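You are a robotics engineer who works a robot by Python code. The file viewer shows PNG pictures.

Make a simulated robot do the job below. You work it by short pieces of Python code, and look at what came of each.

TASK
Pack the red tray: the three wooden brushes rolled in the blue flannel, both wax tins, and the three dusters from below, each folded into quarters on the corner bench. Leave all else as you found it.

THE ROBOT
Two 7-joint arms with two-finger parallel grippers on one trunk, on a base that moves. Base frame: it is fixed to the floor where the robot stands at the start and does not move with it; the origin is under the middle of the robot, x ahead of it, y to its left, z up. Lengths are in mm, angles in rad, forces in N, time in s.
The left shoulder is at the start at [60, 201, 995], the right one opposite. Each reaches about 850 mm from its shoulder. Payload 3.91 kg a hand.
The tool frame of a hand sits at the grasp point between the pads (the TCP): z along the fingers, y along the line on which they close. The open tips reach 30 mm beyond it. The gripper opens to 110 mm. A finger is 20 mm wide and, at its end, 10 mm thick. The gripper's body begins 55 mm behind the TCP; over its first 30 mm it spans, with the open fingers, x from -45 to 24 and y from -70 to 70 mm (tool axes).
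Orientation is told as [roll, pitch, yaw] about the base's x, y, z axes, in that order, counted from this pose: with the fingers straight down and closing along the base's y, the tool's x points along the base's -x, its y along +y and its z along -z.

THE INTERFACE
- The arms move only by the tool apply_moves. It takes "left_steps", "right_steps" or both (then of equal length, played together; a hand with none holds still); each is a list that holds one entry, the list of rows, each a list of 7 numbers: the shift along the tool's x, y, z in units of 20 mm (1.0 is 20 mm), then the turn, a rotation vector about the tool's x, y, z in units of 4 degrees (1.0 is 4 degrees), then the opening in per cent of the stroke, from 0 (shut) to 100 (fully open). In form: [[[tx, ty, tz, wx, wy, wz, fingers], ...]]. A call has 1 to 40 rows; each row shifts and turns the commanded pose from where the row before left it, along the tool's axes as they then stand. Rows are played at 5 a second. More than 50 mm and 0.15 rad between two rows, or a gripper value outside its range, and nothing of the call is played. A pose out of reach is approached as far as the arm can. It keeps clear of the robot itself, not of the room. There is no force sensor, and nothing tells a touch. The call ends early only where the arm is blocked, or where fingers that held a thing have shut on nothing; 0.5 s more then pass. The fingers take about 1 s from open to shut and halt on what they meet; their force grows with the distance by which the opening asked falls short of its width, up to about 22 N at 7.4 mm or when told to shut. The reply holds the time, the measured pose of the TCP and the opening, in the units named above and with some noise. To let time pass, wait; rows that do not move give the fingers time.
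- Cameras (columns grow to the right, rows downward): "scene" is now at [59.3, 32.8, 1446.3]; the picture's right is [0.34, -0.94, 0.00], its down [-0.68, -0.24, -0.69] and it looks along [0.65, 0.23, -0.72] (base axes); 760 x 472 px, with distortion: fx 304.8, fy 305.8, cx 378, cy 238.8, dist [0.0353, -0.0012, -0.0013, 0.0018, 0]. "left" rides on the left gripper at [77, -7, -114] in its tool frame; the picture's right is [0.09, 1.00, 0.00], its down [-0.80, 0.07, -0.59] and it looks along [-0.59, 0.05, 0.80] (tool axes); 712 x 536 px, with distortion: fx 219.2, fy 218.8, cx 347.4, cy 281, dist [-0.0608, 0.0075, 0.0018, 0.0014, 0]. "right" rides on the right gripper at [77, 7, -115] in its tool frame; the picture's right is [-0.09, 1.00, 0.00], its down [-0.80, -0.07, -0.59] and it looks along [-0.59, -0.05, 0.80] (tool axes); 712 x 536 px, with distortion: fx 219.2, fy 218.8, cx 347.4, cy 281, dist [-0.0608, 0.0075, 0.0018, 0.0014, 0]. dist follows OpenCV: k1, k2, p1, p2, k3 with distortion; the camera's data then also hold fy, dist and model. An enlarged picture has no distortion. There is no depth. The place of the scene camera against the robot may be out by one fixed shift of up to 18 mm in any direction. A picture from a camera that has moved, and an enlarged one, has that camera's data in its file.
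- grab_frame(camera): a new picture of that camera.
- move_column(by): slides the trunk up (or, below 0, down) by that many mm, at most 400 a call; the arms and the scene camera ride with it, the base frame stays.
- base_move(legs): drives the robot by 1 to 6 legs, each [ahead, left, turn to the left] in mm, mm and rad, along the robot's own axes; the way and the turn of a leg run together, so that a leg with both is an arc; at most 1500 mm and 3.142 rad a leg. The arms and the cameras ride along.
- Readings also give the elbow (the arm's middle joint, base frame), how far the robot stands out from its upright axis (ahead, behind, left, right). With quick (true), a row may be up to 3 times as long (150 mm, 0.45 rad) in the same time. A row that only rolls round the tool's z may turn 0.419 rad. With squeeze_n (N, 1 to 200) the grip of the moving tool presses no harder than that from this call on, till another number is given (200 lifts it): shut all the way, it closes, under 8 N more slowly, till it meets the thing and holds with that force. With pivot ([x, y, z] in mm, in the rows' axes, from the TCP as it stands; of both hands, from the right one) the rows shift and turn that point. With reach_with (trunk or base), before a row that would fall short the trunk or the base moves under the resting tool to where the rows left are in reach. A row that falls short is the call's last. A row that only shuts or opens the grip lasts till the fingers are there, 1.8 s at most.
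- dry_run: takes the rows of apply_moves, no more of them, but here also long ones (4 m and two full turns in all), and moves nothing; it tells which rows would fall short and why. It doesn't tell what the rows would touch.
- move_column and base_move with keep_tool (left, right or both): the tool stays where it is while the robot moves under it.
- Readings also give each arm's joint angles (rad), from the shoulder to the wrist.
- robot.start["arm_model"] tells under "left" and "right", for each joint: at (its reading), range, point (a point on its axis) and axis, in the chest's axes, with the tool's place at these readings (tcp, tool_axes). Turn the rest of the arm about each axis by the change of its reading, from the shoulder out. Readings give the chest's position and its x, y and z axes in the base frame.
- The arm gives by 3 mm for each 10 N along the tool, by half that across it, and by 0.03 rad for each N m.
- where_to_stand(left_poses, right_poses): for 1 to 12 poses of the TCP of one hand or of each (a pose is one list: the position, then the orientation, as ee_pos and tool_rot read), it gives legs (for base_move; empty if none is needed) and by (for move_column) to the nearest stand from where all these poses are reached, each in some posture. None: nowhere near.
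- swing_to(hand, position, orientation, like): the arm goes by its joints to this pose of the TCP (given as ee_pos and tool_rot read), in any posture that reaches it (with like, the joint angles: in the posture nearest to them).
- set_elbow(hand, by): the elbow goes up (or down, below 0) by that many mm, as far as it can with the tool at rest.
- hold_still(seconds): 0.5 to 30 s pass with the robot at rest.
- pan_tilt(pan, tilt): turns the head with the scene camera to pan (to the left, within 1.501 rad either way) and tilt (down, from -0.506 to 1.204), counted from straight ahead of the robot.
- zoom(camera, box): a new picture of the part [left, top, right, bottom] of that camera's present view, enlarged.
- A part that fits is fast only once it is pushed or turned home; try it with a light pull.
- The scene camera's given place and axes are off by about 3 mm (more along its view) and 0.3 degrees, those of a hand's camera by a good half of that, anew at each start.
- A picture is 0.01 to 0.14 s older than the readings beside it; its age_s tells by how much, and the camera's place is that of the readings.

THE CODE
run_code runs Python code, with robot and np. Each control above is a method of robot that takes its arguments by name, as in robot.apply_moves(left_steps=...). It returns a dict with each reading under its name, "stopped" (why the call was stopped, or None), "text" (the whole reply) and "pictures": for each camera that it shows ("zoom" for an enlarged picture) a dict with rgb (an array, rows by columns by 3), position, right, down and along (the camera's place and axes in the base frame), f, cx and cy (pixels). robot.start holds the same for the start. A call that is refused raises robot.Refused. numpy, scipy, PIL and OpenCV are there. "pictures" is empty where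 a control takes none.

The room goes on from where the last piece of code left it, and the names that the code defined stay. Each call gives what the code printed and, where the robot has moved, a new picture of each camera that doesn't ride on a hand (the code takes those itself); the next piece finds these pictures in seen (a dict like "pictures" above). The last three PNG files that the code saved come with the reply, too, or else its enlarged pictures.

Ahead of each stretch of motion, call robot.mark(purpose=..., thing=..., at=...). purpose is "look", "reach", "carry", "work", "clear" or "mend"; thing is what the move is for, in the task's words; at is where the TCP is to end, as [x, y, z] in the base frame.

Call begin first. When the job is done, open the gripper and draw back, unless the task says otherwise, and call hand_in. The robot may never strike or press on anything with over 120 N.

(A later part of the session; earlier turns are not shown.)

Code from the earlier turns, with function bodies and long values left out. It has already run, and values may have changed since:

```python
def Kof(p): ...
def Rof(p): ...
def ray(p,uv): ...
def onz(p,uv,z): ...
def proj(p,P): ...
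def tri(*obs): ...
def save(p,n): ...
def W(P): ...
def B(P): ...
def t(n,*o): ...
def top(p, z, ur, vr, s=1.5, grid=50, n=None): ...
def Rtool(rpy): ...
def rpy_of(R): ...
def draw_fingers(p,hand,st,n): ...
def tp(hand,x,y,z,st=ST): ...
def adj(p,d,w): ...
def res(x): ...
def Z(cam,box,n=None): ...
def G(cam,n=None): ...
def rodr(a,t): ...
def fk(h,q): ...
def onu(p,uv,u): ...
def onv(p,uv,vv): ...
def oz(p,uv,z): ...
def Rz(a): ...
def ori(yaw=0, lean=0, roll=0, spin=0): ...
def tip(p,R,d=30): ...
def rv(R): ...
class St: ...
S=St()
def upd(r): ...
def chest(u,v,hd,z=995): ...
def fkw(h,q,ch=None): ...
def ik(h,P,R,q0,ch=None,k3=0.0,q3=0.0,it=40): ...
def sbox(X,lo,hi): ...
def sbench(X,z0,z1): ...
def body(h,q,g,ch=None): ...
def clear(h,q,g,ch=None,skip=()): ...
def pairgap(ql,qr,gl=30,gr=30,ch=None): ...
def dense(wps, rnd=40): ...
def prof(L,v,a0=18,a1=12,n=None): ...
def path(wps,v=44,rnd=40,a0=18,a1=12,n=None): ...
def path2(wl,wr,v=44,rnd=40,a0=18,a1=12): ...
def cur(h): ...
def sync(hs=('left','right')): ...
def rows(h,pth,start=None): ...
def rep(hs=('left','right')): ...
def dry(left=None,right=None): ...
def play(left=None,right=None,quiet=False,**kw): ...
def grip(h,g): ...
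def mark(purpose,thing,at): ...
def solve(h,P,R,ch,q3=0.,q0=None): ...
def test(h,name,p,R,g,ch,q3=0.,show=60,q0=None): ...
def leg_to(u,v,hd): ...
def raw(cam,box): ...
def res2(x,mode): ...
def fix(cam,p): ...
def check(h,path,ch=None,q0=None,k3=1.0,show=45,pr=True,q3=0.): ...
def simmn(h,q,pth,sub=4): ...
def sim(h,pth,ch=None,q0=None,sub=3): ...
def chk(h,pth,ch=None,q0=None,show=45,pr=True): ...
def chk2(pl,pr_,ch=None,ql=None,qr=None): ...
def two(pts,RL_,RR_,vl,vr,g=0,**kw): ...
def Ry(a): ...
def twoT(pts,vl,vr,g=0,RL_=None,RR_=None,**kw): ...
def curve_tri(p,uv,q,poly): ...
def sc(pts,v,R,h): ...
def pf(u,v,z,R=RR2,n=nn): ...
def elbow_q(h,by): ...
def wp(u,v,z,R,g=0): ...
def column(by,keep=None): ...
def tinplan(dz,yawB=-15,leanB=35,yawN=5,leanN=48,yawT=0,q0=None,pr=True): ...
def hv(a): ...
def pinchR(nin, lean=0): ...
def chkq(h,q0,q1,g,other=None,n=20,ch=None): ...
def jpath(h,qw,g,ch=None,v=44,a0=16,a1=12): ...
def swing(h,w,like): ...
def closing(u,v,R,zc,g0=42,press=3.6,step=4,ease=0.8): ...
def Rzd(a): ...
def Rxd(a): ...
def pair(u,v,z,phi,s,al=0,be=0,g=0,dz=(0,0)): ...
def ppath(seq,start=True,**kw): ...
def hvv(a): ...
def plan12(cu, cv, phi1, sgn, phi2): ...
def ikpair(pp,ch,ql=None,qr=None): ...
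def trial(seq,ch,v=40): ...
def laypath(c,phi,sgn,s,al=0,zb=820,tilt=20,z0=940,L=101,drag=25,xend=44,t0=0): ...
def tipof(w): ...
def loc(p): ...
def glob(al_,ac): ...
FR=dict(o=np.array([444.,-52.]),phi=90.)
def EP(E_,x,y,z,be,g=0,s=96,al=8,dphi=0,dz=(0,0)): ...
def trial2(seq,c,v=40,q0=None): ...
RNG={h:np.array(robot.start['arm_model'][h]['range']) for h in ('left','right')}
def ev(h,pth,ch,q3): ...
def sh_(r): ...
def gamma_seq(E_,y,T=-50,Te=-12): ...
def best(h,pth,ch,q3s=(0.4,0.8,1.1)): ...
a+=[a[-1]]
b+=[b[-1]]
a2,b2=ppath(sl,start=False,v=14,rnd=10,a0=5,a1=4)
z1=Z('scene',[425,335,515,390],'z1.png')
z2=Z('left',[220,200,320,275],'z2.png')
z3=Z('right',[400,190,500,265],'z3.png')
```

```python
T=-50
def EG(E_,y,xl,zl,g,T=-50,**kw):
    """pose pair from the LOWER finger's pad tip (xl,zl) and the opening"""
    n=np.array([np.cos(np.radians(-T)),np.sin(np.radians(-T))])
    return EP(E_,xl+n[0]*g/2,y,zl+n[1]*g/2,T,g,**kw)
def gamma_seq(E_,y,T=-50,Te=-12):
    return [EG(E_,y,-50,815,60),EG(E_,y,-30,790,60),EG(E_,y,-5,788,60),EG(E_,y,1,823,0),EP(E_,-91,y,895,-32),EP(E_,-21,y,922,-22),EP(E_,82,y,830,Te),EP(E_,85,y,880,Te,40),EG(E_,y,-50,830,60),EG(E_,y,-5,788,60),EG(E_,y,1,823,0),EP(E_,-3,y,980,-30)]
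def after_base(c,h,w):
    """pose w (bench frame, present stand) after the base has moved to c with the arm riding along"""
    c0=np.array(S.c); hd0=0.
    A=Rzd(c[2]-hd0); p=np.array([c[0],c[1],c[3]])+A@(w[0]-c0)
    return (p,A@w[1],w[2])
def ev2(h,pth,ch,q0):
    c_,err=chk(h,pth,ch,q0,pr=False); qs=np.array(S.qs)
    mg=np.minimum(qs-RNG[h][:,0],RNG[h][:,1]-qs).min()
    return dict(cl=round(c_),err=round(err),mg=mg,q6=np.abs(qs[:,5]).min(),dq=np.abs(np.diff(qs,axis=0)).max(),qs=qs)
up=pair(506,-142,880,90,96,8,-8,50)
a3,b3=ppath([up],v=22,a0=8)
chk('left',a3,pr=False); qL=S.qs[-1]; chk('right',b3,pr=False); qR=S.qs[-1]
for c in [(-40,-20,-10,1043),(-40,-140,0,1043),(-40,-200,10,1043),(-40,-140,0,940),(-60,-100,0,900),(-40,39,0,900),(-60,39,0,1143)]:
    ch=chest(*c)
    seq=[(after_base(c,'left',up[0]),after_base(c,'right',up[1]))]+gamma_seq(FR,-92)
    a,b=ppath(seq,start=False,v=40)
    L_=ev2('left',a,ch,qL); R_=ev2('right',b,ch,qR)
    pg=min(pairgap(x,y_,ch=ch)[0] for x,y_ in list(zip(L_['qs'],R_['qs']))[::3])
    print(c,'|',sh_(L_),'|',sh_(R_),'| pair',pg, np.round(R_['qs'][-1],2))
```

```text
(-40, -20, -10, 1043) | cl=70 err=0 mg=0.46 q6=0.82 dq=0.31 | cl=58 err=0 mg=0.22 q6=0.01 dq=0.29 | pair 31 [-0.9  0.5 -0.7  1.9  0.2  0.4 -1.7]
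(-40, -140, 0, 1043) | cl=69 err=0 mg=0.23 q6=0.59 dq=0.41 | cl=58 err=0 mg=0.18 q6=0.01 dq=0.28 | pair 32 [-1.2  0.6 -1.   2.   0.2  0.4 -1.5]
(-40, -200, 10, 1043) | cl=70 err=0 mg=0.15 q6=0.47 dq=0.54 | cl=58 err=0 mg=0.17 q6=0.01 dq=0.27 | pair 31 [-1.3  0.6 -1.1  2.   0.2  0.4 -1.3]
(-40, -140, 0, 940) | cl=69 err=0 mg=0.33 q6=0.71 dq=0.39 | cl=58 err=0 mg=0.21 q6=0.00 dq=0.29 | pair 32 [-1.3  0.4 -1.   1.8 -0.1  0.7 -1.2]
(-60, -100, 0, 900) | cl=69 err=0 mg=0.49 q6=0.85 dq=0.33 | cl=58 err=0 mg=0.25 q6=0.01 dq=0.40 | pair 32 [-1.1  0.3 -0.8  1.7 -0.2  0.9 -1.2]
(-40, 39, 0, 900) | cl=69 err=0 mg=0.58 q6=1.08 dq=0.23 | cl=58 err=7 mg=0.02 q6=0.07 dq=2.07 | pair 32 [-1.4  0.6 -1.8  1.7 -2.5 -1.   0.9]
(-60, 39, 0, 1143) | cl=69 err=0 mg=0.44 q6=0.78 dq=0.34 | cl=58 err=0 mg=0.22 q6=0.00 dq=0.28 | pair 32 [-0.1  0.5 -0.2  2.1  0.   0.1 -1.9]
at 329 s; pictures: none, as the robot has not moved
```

```python
mark('clear','grey duster',a3[-1][0])
play(left=a3,right=b3)
pl=G('left','l0.png'); pr=G('right','r0.png')
top(pl,0,(-900,500),(-700,700),0.45,200,n='t1.png')
```

```text
left at [502.3 -90.  908.6] off [ 0.5 -0.2 -0.8] rot off [-0.1  0.2 -0.3] gap 49.4 q [-0.28, 1.05, 0.91, 1.9, -1.25, 1.08, 0.28] elbow [ 536.   222.3 1228. ]
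  right at [ 501.9 -195.6  908.9] off [ 0.  -1.4 -0.5] rot off [0.1 0.1 0.2] gap 49.4 q [-0.39, 0.12, -0.59, 2.4, -0.24, 0.47, -1.58] elbow [ 294.2 -261.4 1364. ]
  t 330.1 chest [ 195.8   38.5 1043.1] hd 0.1 stopped None
at 330 s; pictures: scene, l0.png, r0.png, t1.png
```

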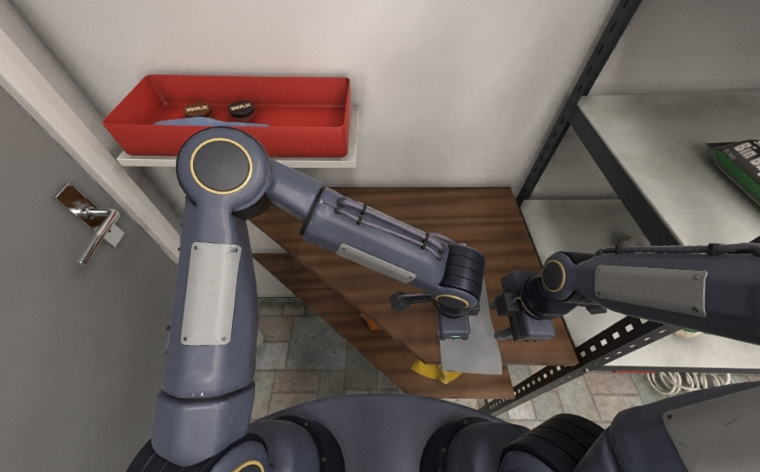

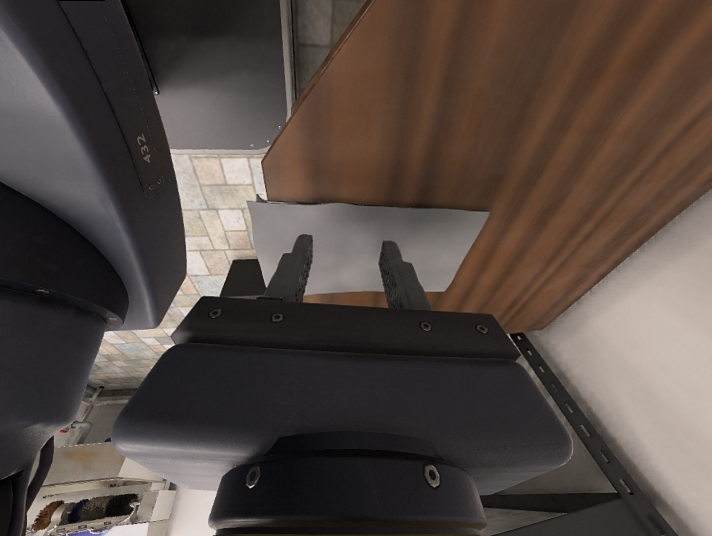

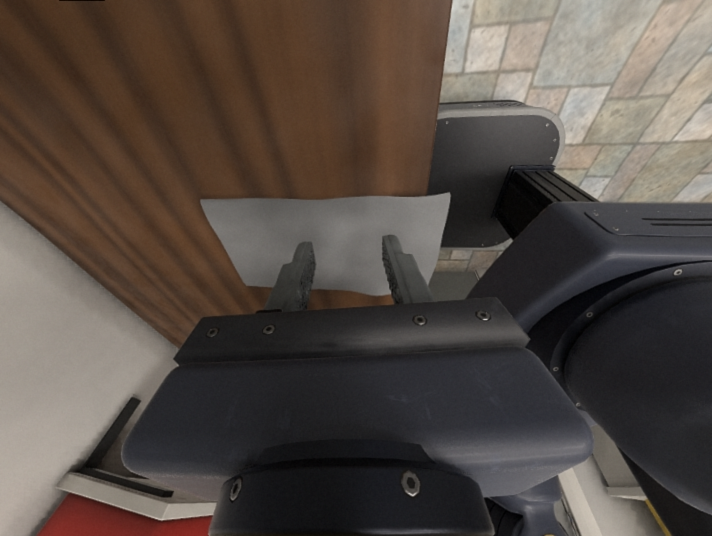

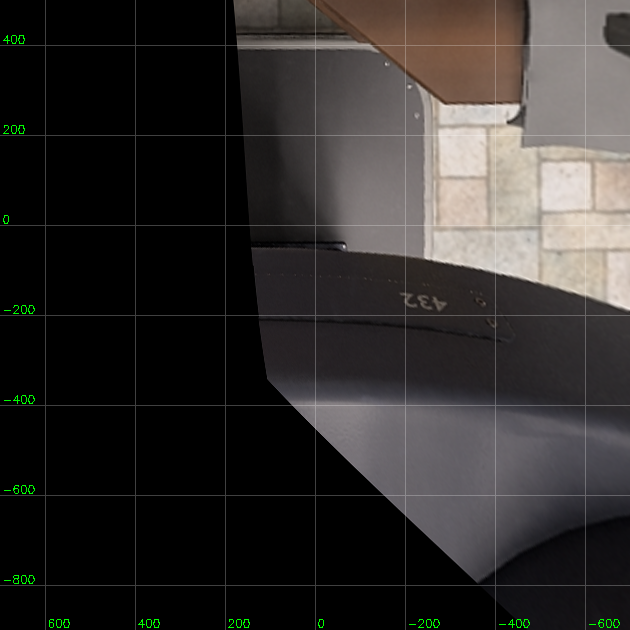

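```python
lg=leg_to(-50,0,-8); print(lg)
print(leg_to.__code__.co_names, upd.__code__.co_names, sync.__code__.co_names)
```

```text
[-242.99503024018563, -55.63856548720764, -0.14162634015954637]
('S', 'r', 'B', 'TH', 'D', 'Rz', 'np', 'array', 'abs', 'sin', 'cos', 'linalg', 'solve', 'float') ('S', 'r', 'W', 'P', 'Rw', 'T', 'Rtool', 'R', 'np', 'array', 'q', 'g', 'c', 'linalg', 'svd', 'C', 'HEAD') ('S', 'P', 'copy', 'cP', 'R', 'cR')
at 330 s; pictures: none, as the robot has not moved
```

```python
def drive(u,v,hd,**kw):
    lg=leg_to(u,v,hd)
    r_=robot.base_move(legs=[lg],**kw); upd(r_); sync(); rep()
    return r_
mark('reach','grey duster',after_base((-50,0,-8,1043),'left',cur('left'))[0])
r_=drive(-50,0,-8)
print(cur('left'),cur('right'))
z1=Z('scene',[290,170,470,290],'z1.png')
```

```text
left at [ 234.3 -170.8  907.8] off [0. 0. 0.] rot off [0. 0. 0.] gap 49.4 q [-0.29, 1.05, 0.91, 1.9, -1.26, 1.08, 0.29] elbow [ 310.7  132.5 1228. ]
  right at [ 219.2 -275.   908.4] off [0. 0. 0.] rot off [0. 0. 0.] gap 49.4 q [-0.39, 0.13, -0.58, 2.4, -0.24, 0.47, -1.58] elbow [   3.4 -310.9 1364. ]
  t 332.0 chest [ -51.1    0.2 1043.1] hd -8.0 stopped None
(array([ 234.3, -170.8,  907.8]), array([[ 0.2,  1. ,  0.1],
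       [ 1. , -0.1, -0.2],
       [-0.1,  0.1, -1. ]]), np.float64(50.0)) (array([ 219.2, -275. ,  908.4]), array([[-0.1, -1. ,  0.2],
       [-1. ,  0.1,  0.1],
       [-0.1, -0.1, -1. ]]), np.float64(50.0))
at 332 s; pictures: scene, z1.png
```

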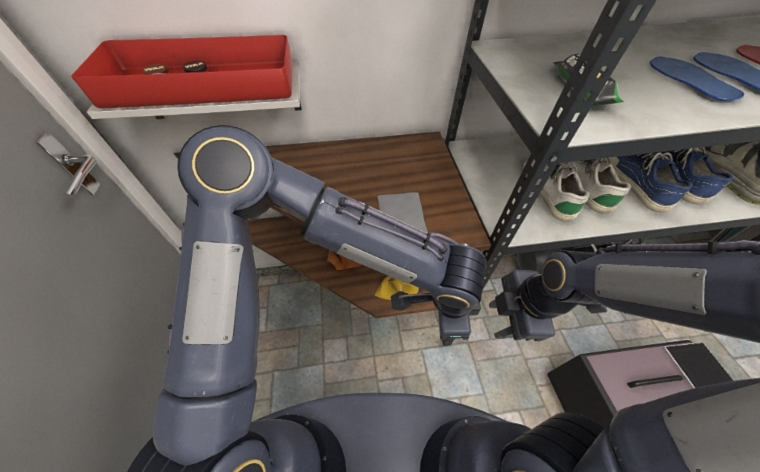

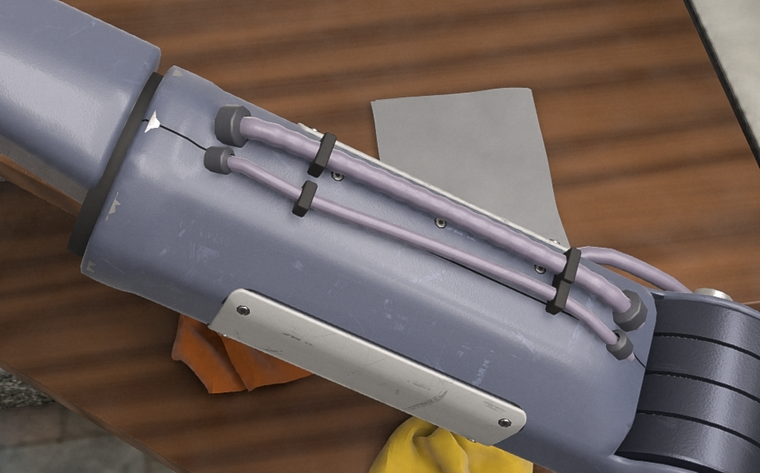

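```python
yy=-92
a,b=ppath([EG(FR,yy,-45,792,60)],v=34)
print(len(a)); chk2(a,b); dry(left=a,right=b)
mark('reach','grey duster',a[-1][0])
play(left=a,right=b)
z2=Z('left',[180,140,520,400],'z2.png'); z3=Z('right',[180,140,520,400],'z3.png')
z1=Z('scene',[340,185,490,300],'z1.png')
```

```text
9
left n 9 err 0 q [-0.26, 1.15, 0.43, 2.06, -2.3, 1.21, 0.94] margin 0.56(j5) minq6 1.03 dq 0.15 elbow [ 326.1  121.6 1200.7] 
    [('fing/bench', 18, 8)]
right n 9 err 0 q [-0.15, 0.83, -0.2, 2.28, -0.14, -0.79, -1.71] margin 0.24(j4) minq6 0.04 dq 0.17 elbow [ 217.5 -285.1 1269.8] 
    [('fing/bench', 18, 8)]
   pair (32, 'body', 'body', 0)
dry: every row is in reach
  left at [394.  -91.3 834.7] off [-1.6  0.5  0.6] rot off [ 0.2  0.2 -0.1] gap 59.7 q [-0.28, 1.14, 0.42, 2.06, -2.29, 1.2, 0.95] elbow [ 321.7  121.3 1205.1]
  right at [ 394.1 -195.7  834.4] off [-1.5  0.5  0.3] rot off [-0.   0.1 -0.1] gap 59.3 q [-0.16, 0.82, -0.21, 2.29, -0.14, -0.79, -1.7] elbow [ 214.9 -282.9 1271. ]
  t 334.3 chest [ -51.4    0.5 1042.3] hd -8.0 stopped None
at 334 s; pictures: scene, z2.png, z3.png, z1.png
```

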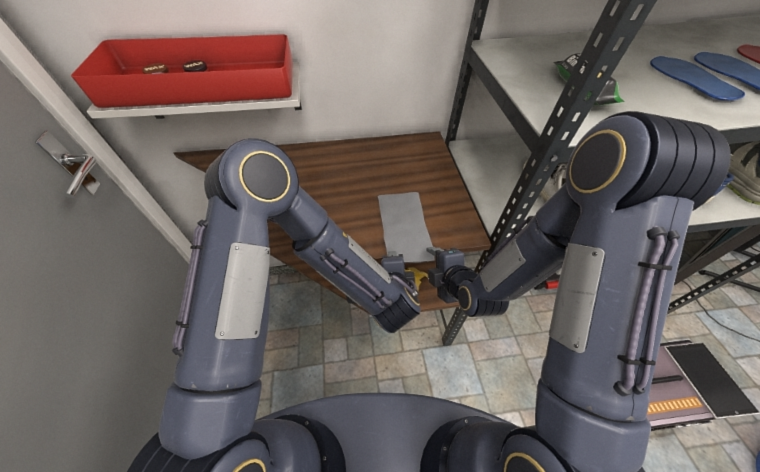

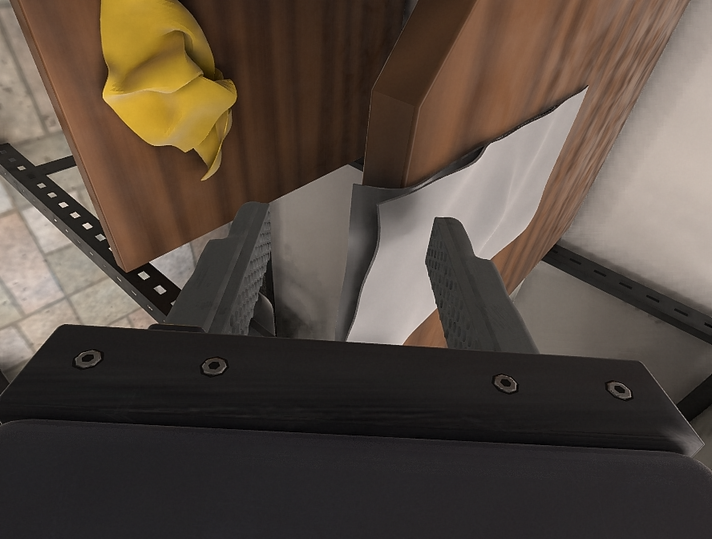

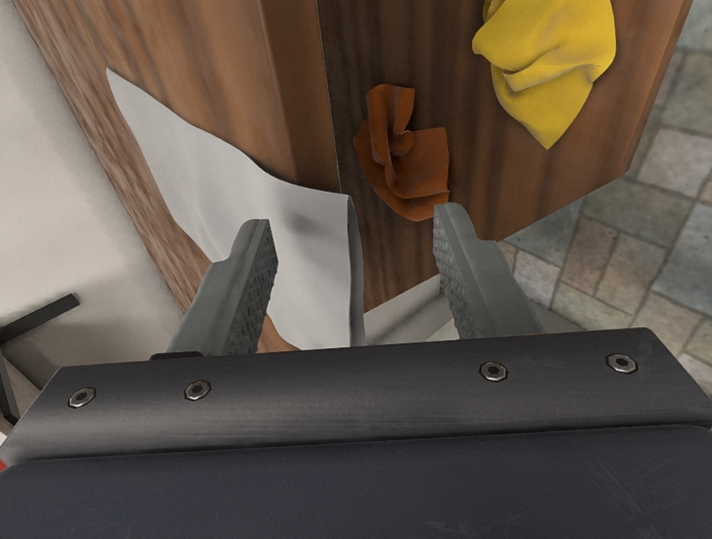

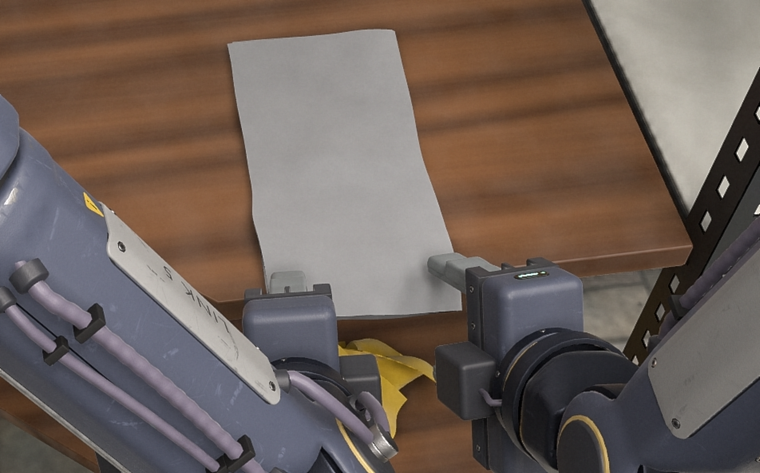

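```python
print('corner top',oz(z2,(420,107),819.5),'edge',oz(z2,(410,170),819.5),oz(z3,(272,60),819.5),oz(z3,(288,160),819.5))
print('far corners',oz(z1,(228,44),823),oz(z1,(394,29),823),oz(z2,(588,87),823),oz(z3,(107,68),823))
print('near on v', onv(z2,(378,206),-83.3),onv(z2,(353,185),-84.8),onv(z3,(348,196),-203.8))
YL=Z('left',[205,110,325,240],'y1.png'); YR=Z('right',[385,95,505,225],'y2.png'); OR=Z('right',[335,170,415,255],'o1.png')
```

```text
corner top [441.5 -52.8 819.5] edge [443.1 -76.9 819.5] [ 441.9 -248.9  819.5] [ 445.1 -213.9  819.5]
far corners [662.4 -87.9 823. ] [ 661.8 -210.9  823. ] [653.5 -87.7 823. ] [ 652.4 -212.9  823. ]
near on v [422.5 -83.3 821.1] [428.8 -84.8 803.8] [ 421.4 -203.8  810.9]
at 334 s; pictures: y1.png, y2.png, o1.png
```

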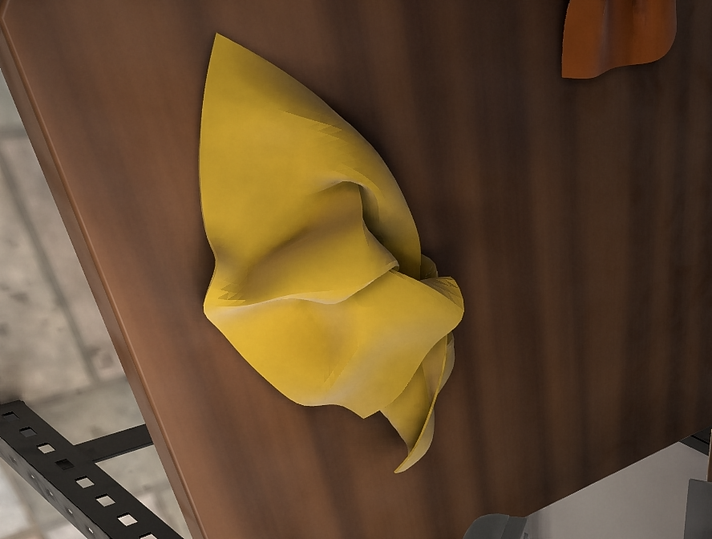

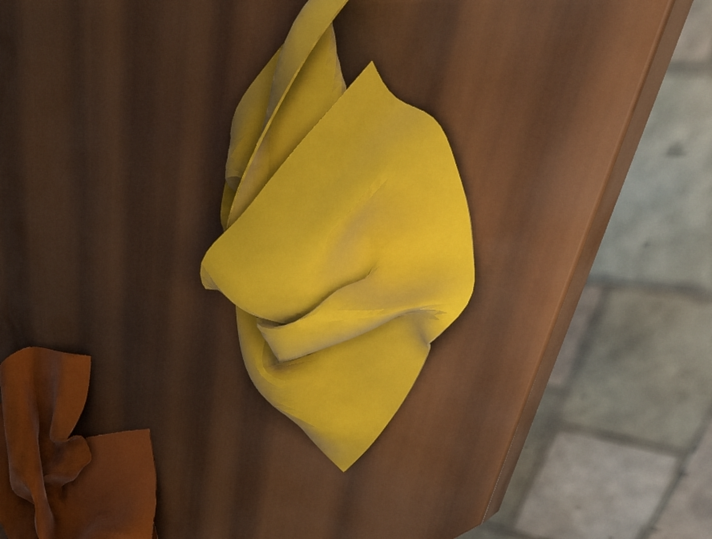

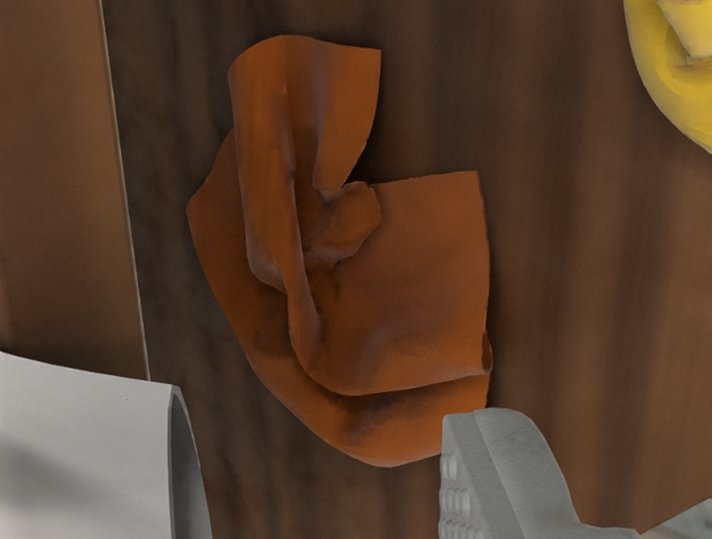

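```python
T2=-62
def scoop(E_,y,T,zlow=789,g0=56,xe=-1,ztop=824.5,**kw):
    E=lambda x,z,g:EG(E_,y,x,z,g,T,**kw)
    app=[E(-30,zlow,g0),E(-5.5,zlow+1,g0)]
    cl_=[E(-5.5,zlow+8,g0),E(-9.5,ztop-19,50),E(-11.5,ztop-11,42),E(-10,ztop-3,34),E(-5,ztop-0.5,26),E(xe-1,ztop,18),E(xe-1,ztop,12)]
    return app,cl_,[E(xe-1,ztop,0),E(xe-1,ztop,0)]
app,cl_,fin=scoop(FR,yy,T2)
a,b=ppath(app,v=16,rnd=8,a0=10,a1=5)
a1_=[x[0] for x in cl_+fin]; b1_=[x[1] for x in cl_+fin]
print(len(a)); chk2(a+a1_,b+b1_); dry(left=a+a1_,right=b+b1_)
```

```text
8
left n 17 err 0 q [-0.32, 1.22, 0.33, 2.03, -2.46, 1.37, 1.05] margin 0.37(j5) minq6 1.23 dq 0.05 elbow [ 325.2   96.  1186.9] 
    [('fing/bench', 4, 8)]
right n 17 err 0 q [-0.11, 0.94, -0.2, 2.25, -0.2, -1.08, -1.72] margin 0.37(j4) minq6 0.84 dq 0.08 elbow [ 241.7 -285.9 1239.6] 
    [('fing/bench', 4, 8)]
   pair (32, 'body', 'body', 0)
dry: every row is in reach
at 334 s; pictures: scene
```

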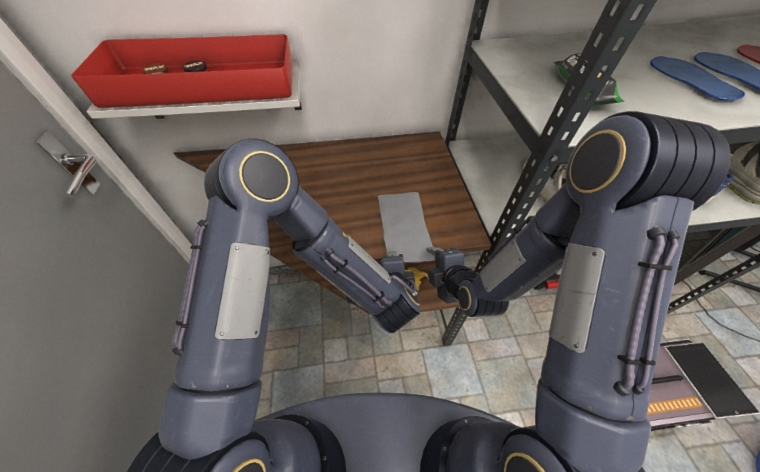

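```python
mark('reach','grey duster',a1_[-1][0])
play(left=a+[x[0] for x in cl_],right=b+[x[1] for x in cl_])
z2=Z('left',[280,190,420,295],'z2.png'); z3=Z('right',[280,190,420,295],'z3.png')
z1=Z('scene',[370,220,460,285],'z1.png')
```

```text
left at [417.4 -91.1 844.4] off [-1.2  0.8  0.7] rot off [ 0.   0.1 -0.2] gap 12.2 q [-0.32, 1.2, 0.34, 2.04, -2.46, 1.37, 1.04] elbow [ 323.4  101.7 1192. ]
  right at [ 417.4 -195.7  844.2] off [-1.2  0.5  0.5] rot off [-0.  0.  0.] gap 12.2 q [-0.11, 0.92, -0.19, 2.26, -0.19, -1.07, -1.73] elbow [ 236.7 -287.2 1246. ]
  t 337.7 chest [ -51.4    0.4 1043.5] hd -8.0 stopped None
at 338 s; pictures: scene, z2.png, z3.png, z1.png
```

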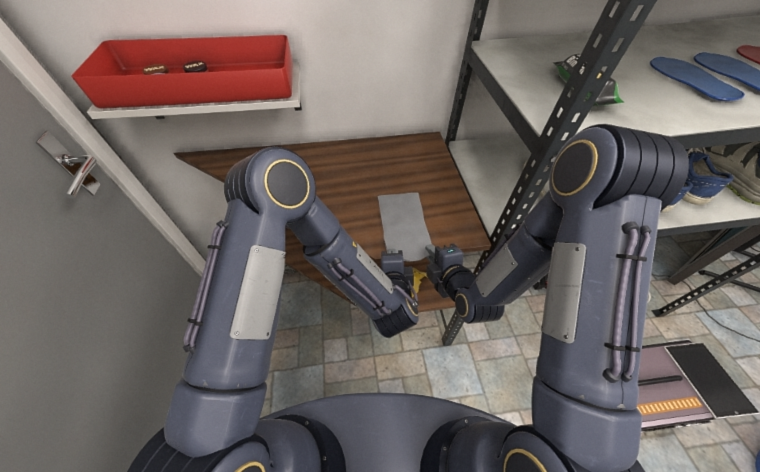

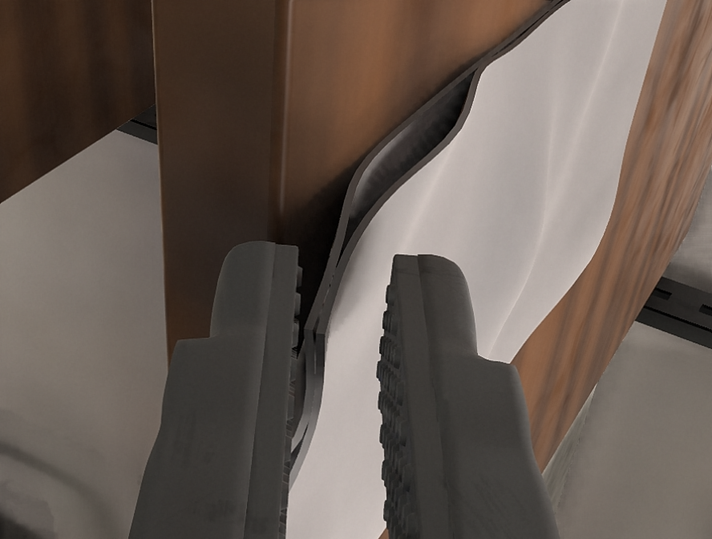

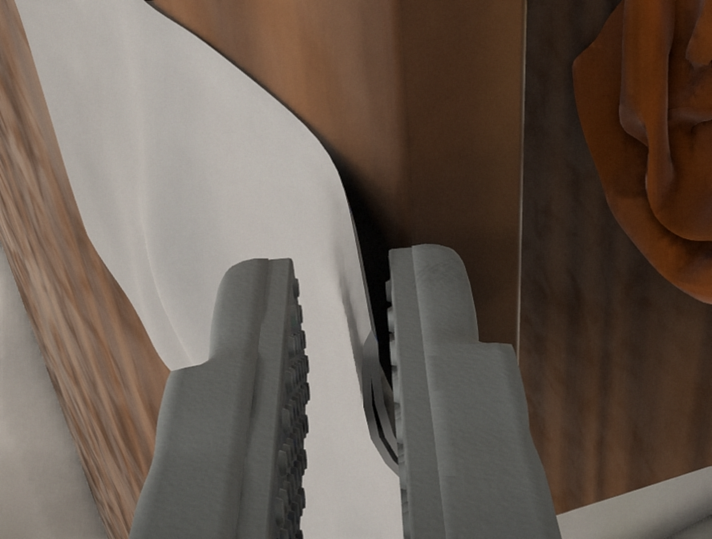

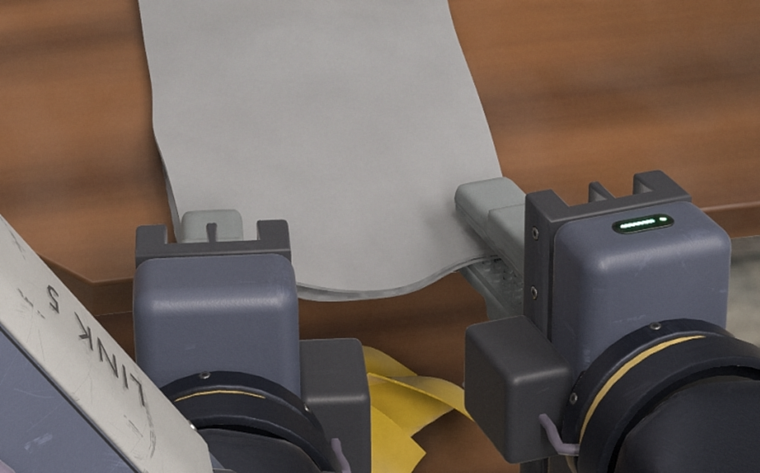

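```python
def intool(h,p): return np.round(S.R[h].T@(p-S.P[h]),1)
print('left corner',intool('left',onv(z2,(320,335),-84)),'right',intool('right',onv(z3,(368,335),-203.5)))
play(left=[x[0] for x in fin],right=[x[1] for x in fin])
z2=Z('left',[280,190,420,295],'z2.png'); z3=Z('right',[280,190,420,295],'z3.png')
```

```text
left corner [ 8.1 -4.3  6.9] right [8.7 4.6 5.9]
  left at [414.7 -91.5 839.2] off [-1.1  0.3  0.8] rot off [ 0.   0.1 -0.2] gap 3.0 q [-0.32, 1.22, 0.34, 2.04, -2.46, 1.38, 1.05] elbow [ 324.9   96.9 1187. ]
  right at [ 414.4 -195.8  838.9] off [-1.3  0.4  0.5] rot off [-0.   0.1  0.1] gap 2.7 q [-0.1, 0.94, -0.19, 2.26, -0.2, -1.09, -1.73] elbow [ 240.2 -286.3 1241. ]
  t 338.7 chest [ -51.4    0.4 1043.5] hd -8.0 stopped None
at 339 s; pictures: scene, z2.png, z3.png
```

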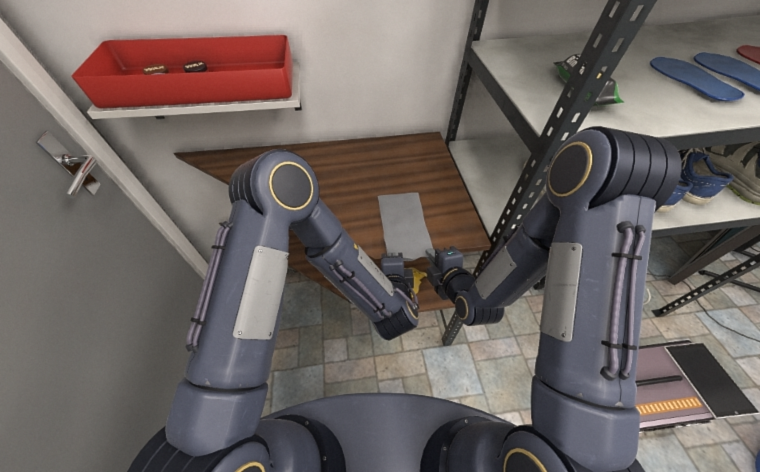

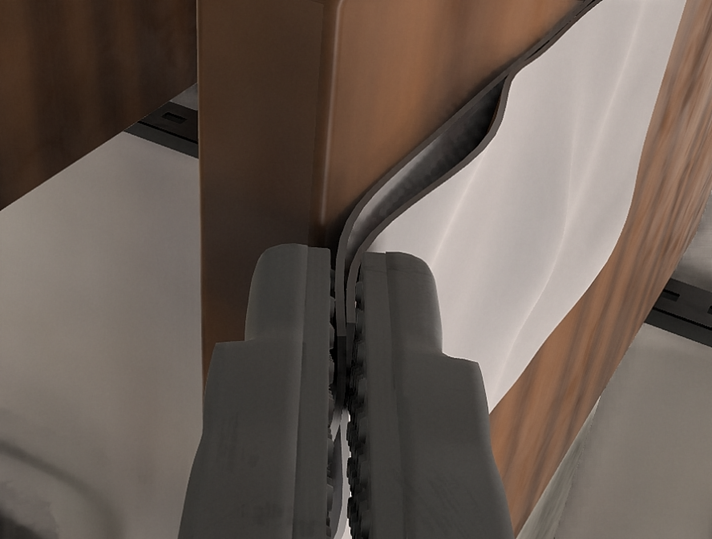

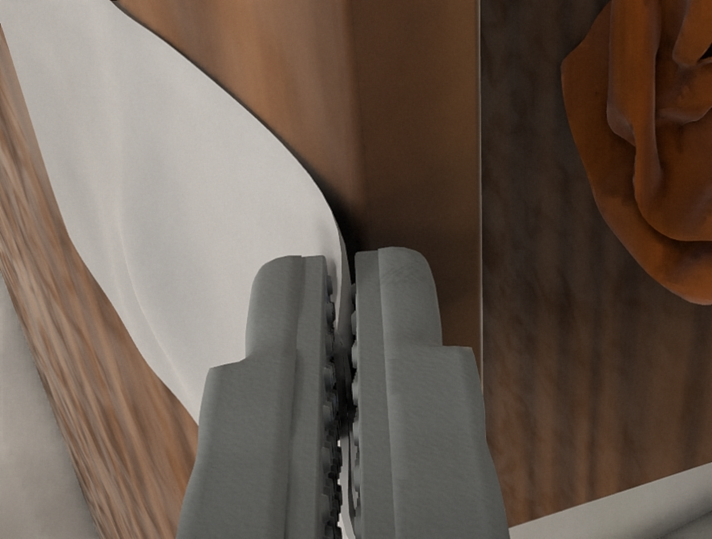

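```python
a,b=ppath([EP(FR,-45,yy,850,-52),EP(FR,-90,yy,894,-38)],v=20,rnd=30)
print(len(a)); chk2(a,b); dry(left=a,right=b)
mark('work','grey duster',a[-1][0])
play(left=a,right=b)
z2=Z('left',[180,100,520,360],'z2.png'); z3=Z('right',[180,100,520,360],'z3.png')
z1=Z('scene',[350,200,480,290],'z1.png')
```

```text
8
left n 8 err 0 q [-0.27, 0.85, 0.66, 2.15, -1.8, 1.09, 0.69] margin 0.46(j5) minq6 1.09 dq 0.10 elbow [ 279.3  167.3 1276. ] 
    [('fing/bench', 17, 0)]
right n 8 err 0 q [-0.41, 0.38, -0.33, 2.41, 0.09, -0.24, -1.83] margin 0.24(j4) minq6 0.24 dq 0.13 elbow [  83.1 -285.3 1355.6] 
    [('fing/bench', 17, 0)]
   pair (32, 'body', 'body', 0)
dry: every row is in reach
  left at [333.9 -91.7 917.9] off [-1.8  0.1  0.5] rot off [-0.1  0.1 -0.3] gap 2.7 q [-0.28, 0.85, 0.66, 2.15, -1.8, 1.09, 0.69] elbow [ 277.8  169.1 1276. ]
  right at [ 334.4 -195.2  917.4] off [-1.3  1.  -0. ] rot off [ 0.  -0.1 -0.2] gap 2.7 q [-0.42, 0.37, -0.34, 2.41, 0.09, -0.24, -1.82] elbow [  79.9 -282.1 1356. ]
  t 340.8 chest [ -51.9    0.6 1043.1] hd -8.0 stopped None
at 341 s; pictures: scene, z2.png, z3.png, z1.png
```

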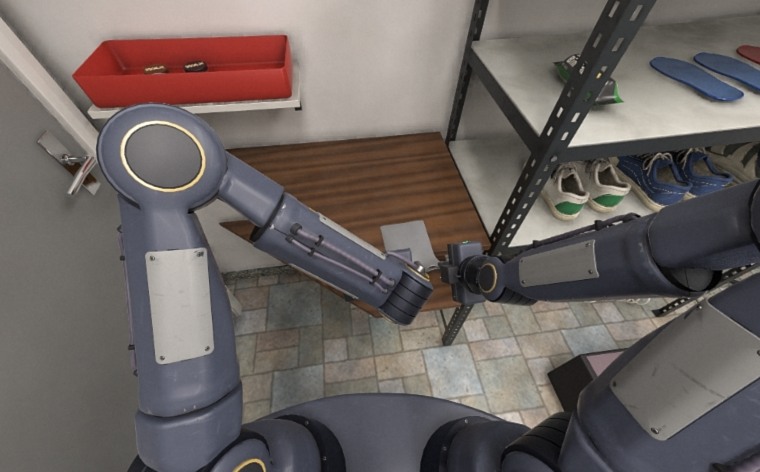

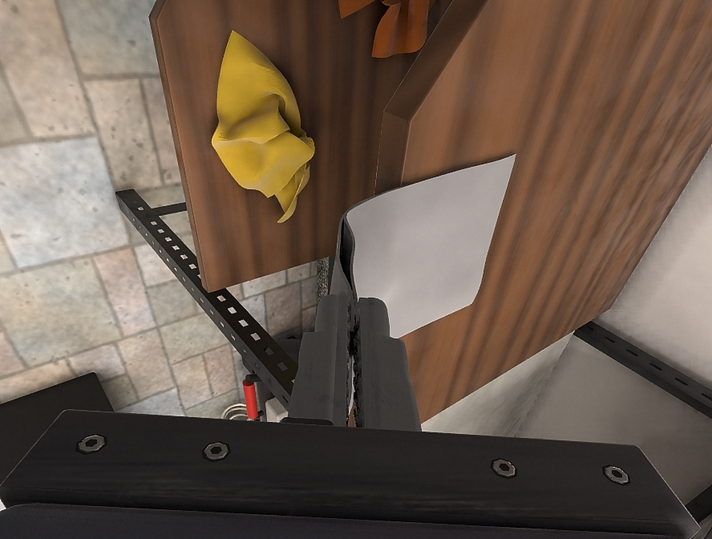

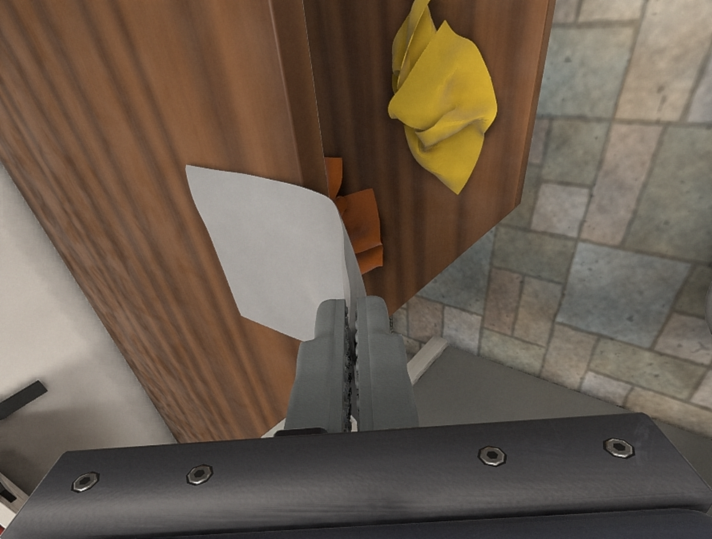

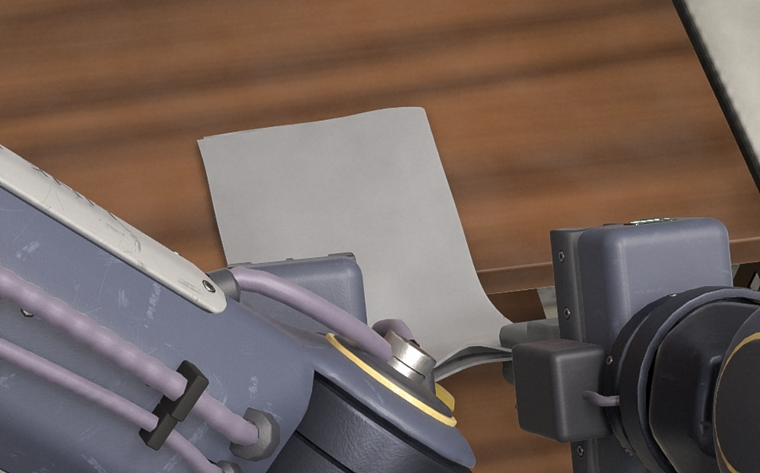

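```python
print(oz(z1,(197,141),822.5),oz(z1,(424,108),822.5),oz(z2,(516,154),822.5),oz(z3,(186,165),822.5))
t('L',(z1,(197,141)),(z2,(516,154)),(z3,(241,315)))
t('R',(z1,(424,108)),(z3,(186,165)),(z2,(475,303)))
print(oz(z2,(398,184),822),oz(z3,(305,186),822))
```

```text
[543.1 -77.9 822.5] [ 549.8 -201.1  822.5] [541.2 -79.3 822.5] [ 548.8 -202.   822.5]
L [543.1 -78.9 822.1] [1.  1.1 0.4]
R [ 551.1 -201.2  822.1] [0.8 0.9 1.7]
[436.9 -82.9 822. ] [ 438.6 -203.8  822. ]
at 341 s; pictures: none, as the robot has not moved
```

```python
def EP2(xl,xr,y,z,be,g=0,dy=(0,0),**kw):
    return EP(FR,xl,y+dy[0],z,be,g,**kw)[0],EP(FR,xr,y+dy[1],z,be,g,**kw)[1]
a,b=ppath([EP2(-96,-102,yy,895,-38)],v=6,a0=4,a1=3)
a2,b2=ppath([EP2(-96,-102,yy,895,-38),EP2(-60,-62,yy,912,-32),EP2(-23,-23,yy+1,919,-25)],start=False,v=20,rnd=30,a0=8)
print(len(a),len(a2)); chk2(a+a2,b+b2)
mark('work','grey duster',a2[-1][0])
play(left=a+a2,right=b+b2)
z2=Z('left',[180,100,520,360],'z2.png'); z3=Z('right',[180,100,520,360],'z3.png')
z1=Z('scene',[350,200,480,290],'z1.png')
```

```text
3 6
left n 9 err 0 q [-0.07, 0.83, 0.75, 1.84, -1.4, 0.98, 0.1] margin 0.50(j4) minq6 0.97 dq 0.13 elbow [ 288.5  217.1 1264.5] 
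    []
right n 9 err 0 q [-0.61, 0.5, -0.55, 1.99, 0.18, 0.34, -1.8] margin 0.21(j4) minq6 0.03 dq 0.12 elbow [ 106.3 -241.6 1354. ] 
    []
   pair (32, 'body', 'body', 0)
  left at [407.3 -90.4 946.4] off [-1.1  0.5  0.5] rot off [-0.2 -0.2  0. ] gap 2.7 q [-0.09, 0.82, 0.73, 1.85, -1.4, 0.97, 0.11] elbow [ 284.8  217.4 1268. ]
  right at [ 406.6 -194.6  946.1] off [-1.8  0.6  0.2] rot off [-0.  -0.2 -0. ] gap 2.7 q [-0.62, 0.48, -0.55, 2.0, 0.17, 0.33, -1.79] elbow [ 102.7 -240.2 1356. ]
  t 343.6 chest [ -51.5    0.7 1043.1] hd -8.0 stopped None
at 344 s; pictures: scene, z2.png, z3.png, z1.png
```

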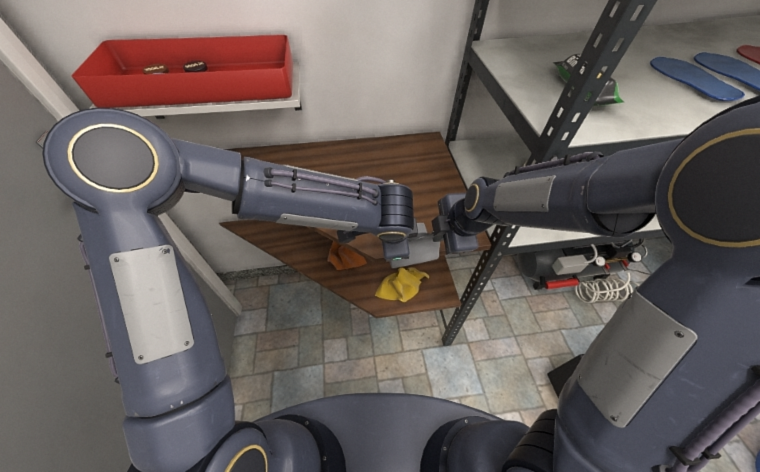

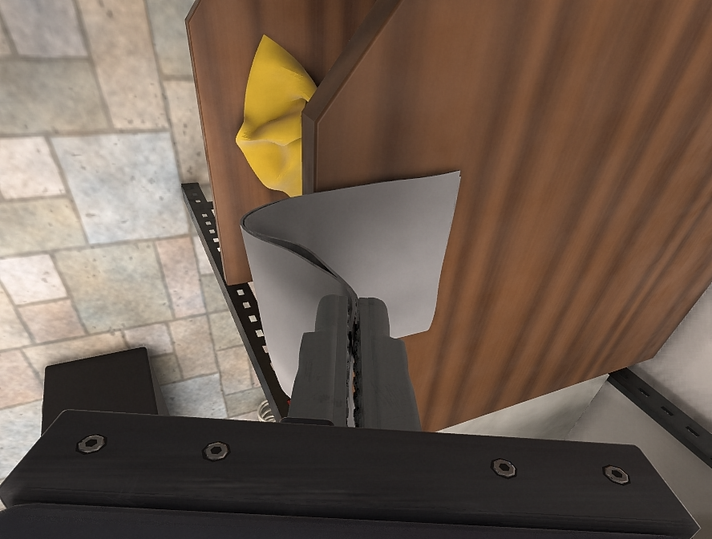

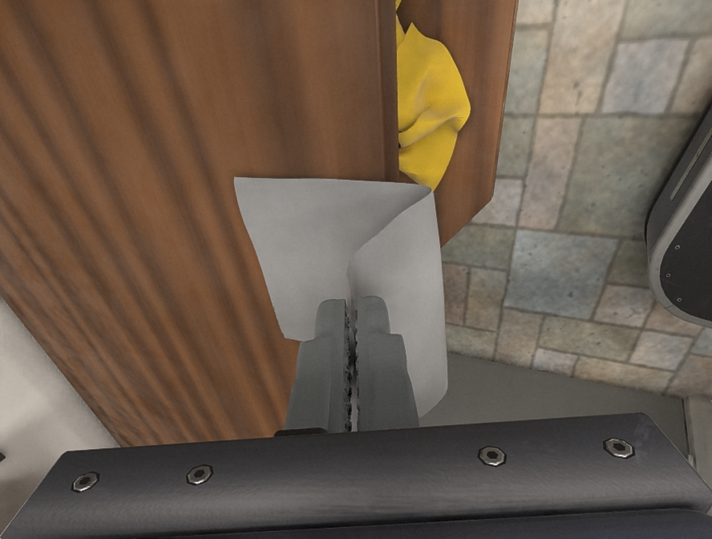

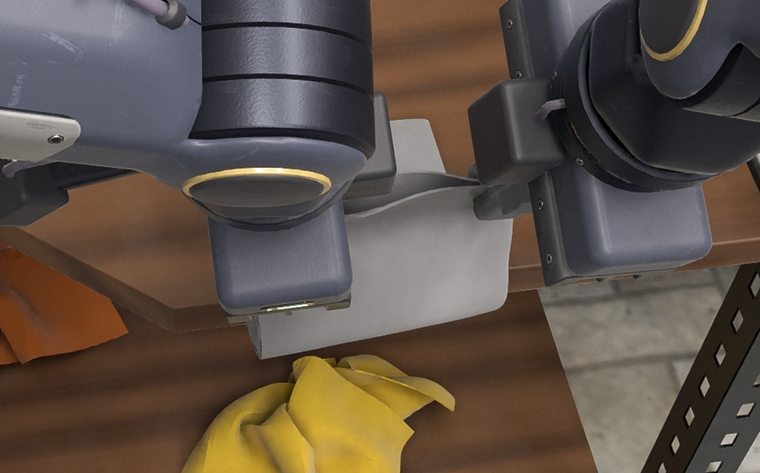

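```python
t('L',(z2,(461,171)),(z3,(284,337)))
t('R',(z1,(428,120)),(z3,(234,177)),(z2,(430,330)))
print(oz(z2,(461,171),822.5),oz(z3,(234,177),822.5))
print('loop',onv(z2,(241,222),-84),onv(z3,(434,190),-204))
```

```text
L [533.8 -79.4 822.8] [0.2 0.2]
R [ 542.3 -201.6  822. ] [0.3 0.7 0.9]
[533.7 -79.5 822.5] [ 540.9 -202.2  822.5]
loop [394.6 -84.  849.8] [ 415.3 -204.   824.4]
at 344 s; pictures: none, as the robot has not moved
```

```python
y2=-88.5
a,b=ppath([EP2(25,29,y2-1,880,-18),EP2(58,65,y2,842,-12),EP2(67,74.5,y2,830,-10)],v=18,rnd=20,a0=8,a1=4)
print(len(a)); chk2(a,b)
mark('work','grey duster',a[-1][0])
play(left=a,right=b)
z2=Z('left',[200,130,500,360],'z2.png'); z3=Z('right',[200,130,500,360],'z3.png')
z1=Z('scene',[350,200,480,290],'z1.png')
```

```text
11
left n 11 err 0 q [0.05, 1.16, 0.73, 1.37, -1.2, 1.02, -0.39] margin 0.83(j4) minq6 0.96 dq 0.06 elbow [ 349.1  207.  1165.9] 
    [('fing/bench', 7, 10)]
right n 11 err 0 q [-0.39, 0.97, -0.45, 1.39, 0.25, 0.72, -1.78] margin 0.69(j4) minq6 0.35 dq 0.07 elbow [ 238.6 -211.2 1258.9] 
    [('fing/bench', 7, 10)]
   pair (32, 'body', 'body', 0)
  left at [505.3 -88.3 859.6] off [-0.5  0.   0.3] rot off [ 0.1  0.  -0.1] gap 2.7 q [0.04, 1.15, 0.72, 1.38, -1.2, 1.02, -0.38] elbow [ 347.   207.8 1169. ]
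  right at [ 513.4 -190.8  861.9] off [0.  1.9 2.6] rot off [ 0.  -0.3  0.2] gap 3.4 q [-0.4, 0.96, -0.45, 1.4, 0.25, 0.71, -1.79] elbow [ 234.8 -209.4 1263. ]
  t 346.2 chest [ -50.6    1.  1042.7] hd -8.0 stopped None
at 346 s; pictures: scene, z2.png, z3.png, z1.png
```

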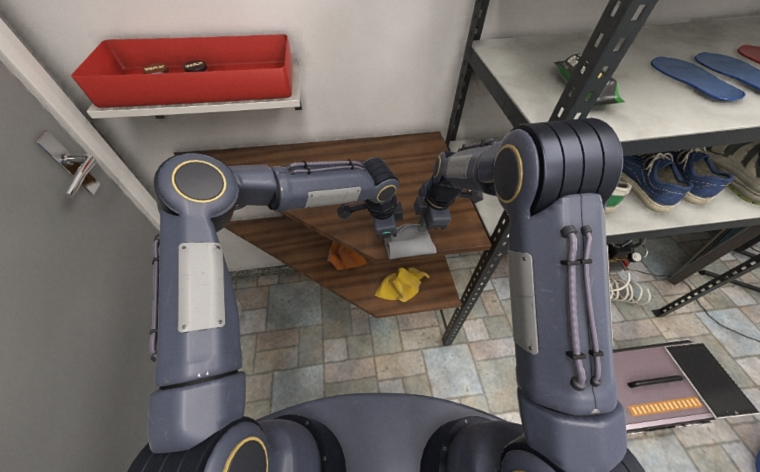

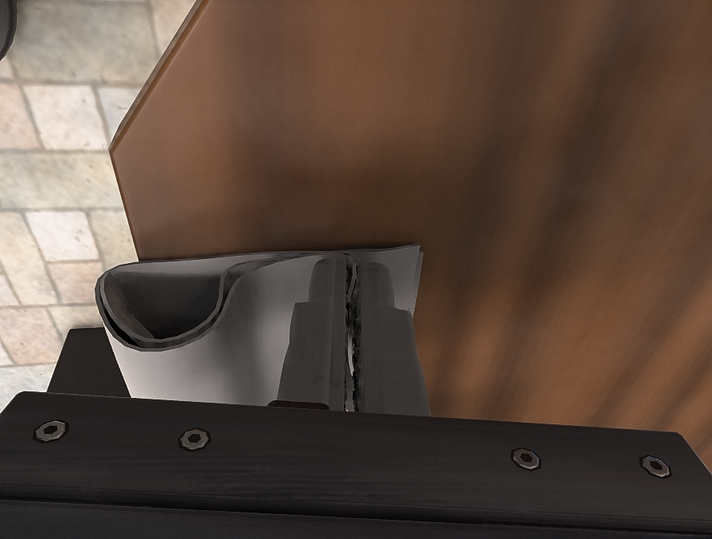

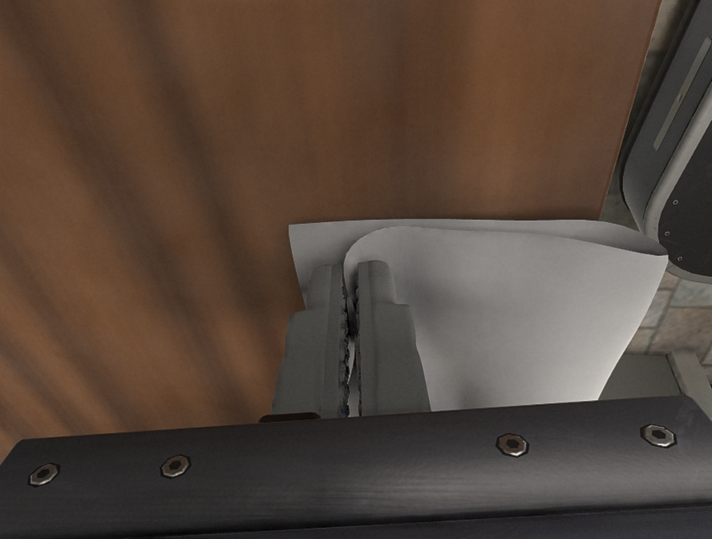

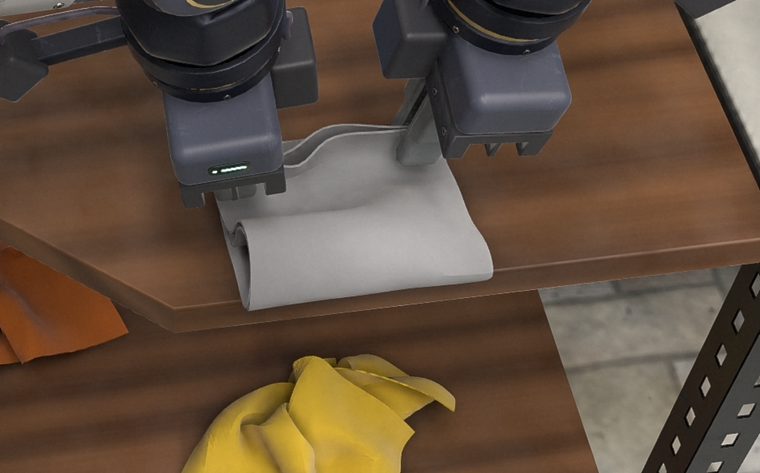

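```python
def E2(x,z,be,g,dxr=7.5,dzr=0.8): 
    l_,r_=EP2(x,x+dxr,y2,z,be,g,dz=(0,dzr)); return l_,r_
rel=[E2(67,832,-10,14),E2(73,836,-8,22),E2(81,841,-4,28)]
a=[x[0] for x in rel]; b=[x[1] for x in rel]
print(chk2(a,b))
mark('work','grey duster',a[-1][0])
play(left=a,right=b)
z2=Z('left',[200,130,500,360],'z2.png'); z3=Z('right',[200,130,500,360],'z3.png')
z1=Z('scene',[350,200,480,290],'z1.png')
```

```text
left n 3 err 0 q [0.04, 1.21, 0.77, 1.2, -1.08, 1.16, -0.54] margin 0.85(j6) minq6 1.02 dq 0.11 elbow [ 355.3  200.1 1151.7] 
    [('fing/bench', 8, 0)]
right n 3 err 0 q [-0.37, 1.03, -0.47, 1.19, 0.24, 0.95, -1.74] margin 1.02(j2) minq6 0.72 dq 0.15 elbow [ 253.2 -205.2 1241. ] 
    [('fing/bench', 9, 0)]
   pair (32, 'body', 'body', 0)
(32, np.float64(0.0023112954141230077))
  left at [522.  -87.9 871.7] off [-0.9  0.4  1.1] rot off [-0.  0. -0.] gap 27.7 q [0.04, 1.2, 0.77, 1.21, -1.08, 1.16, -0.54] elbow [ 352.4  201.7 1155. ]
  right at [ 529.2 -192.6  872.4] off [-1.2  0.1  1. ] rot off [-0.1  0.1  0.2] gap 28.5 q [-0.38, 1.03, -0.47, 1.2, 0.23, 0.95, -1.74] elbow [ 250.  -205.1 1244. ]
  t 347.4 chest [ -50.7    0.8 1042.7] hd -8.0 stopped None
at 347 s; pictures: scene, z2.png, z3.png, z1.png
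```

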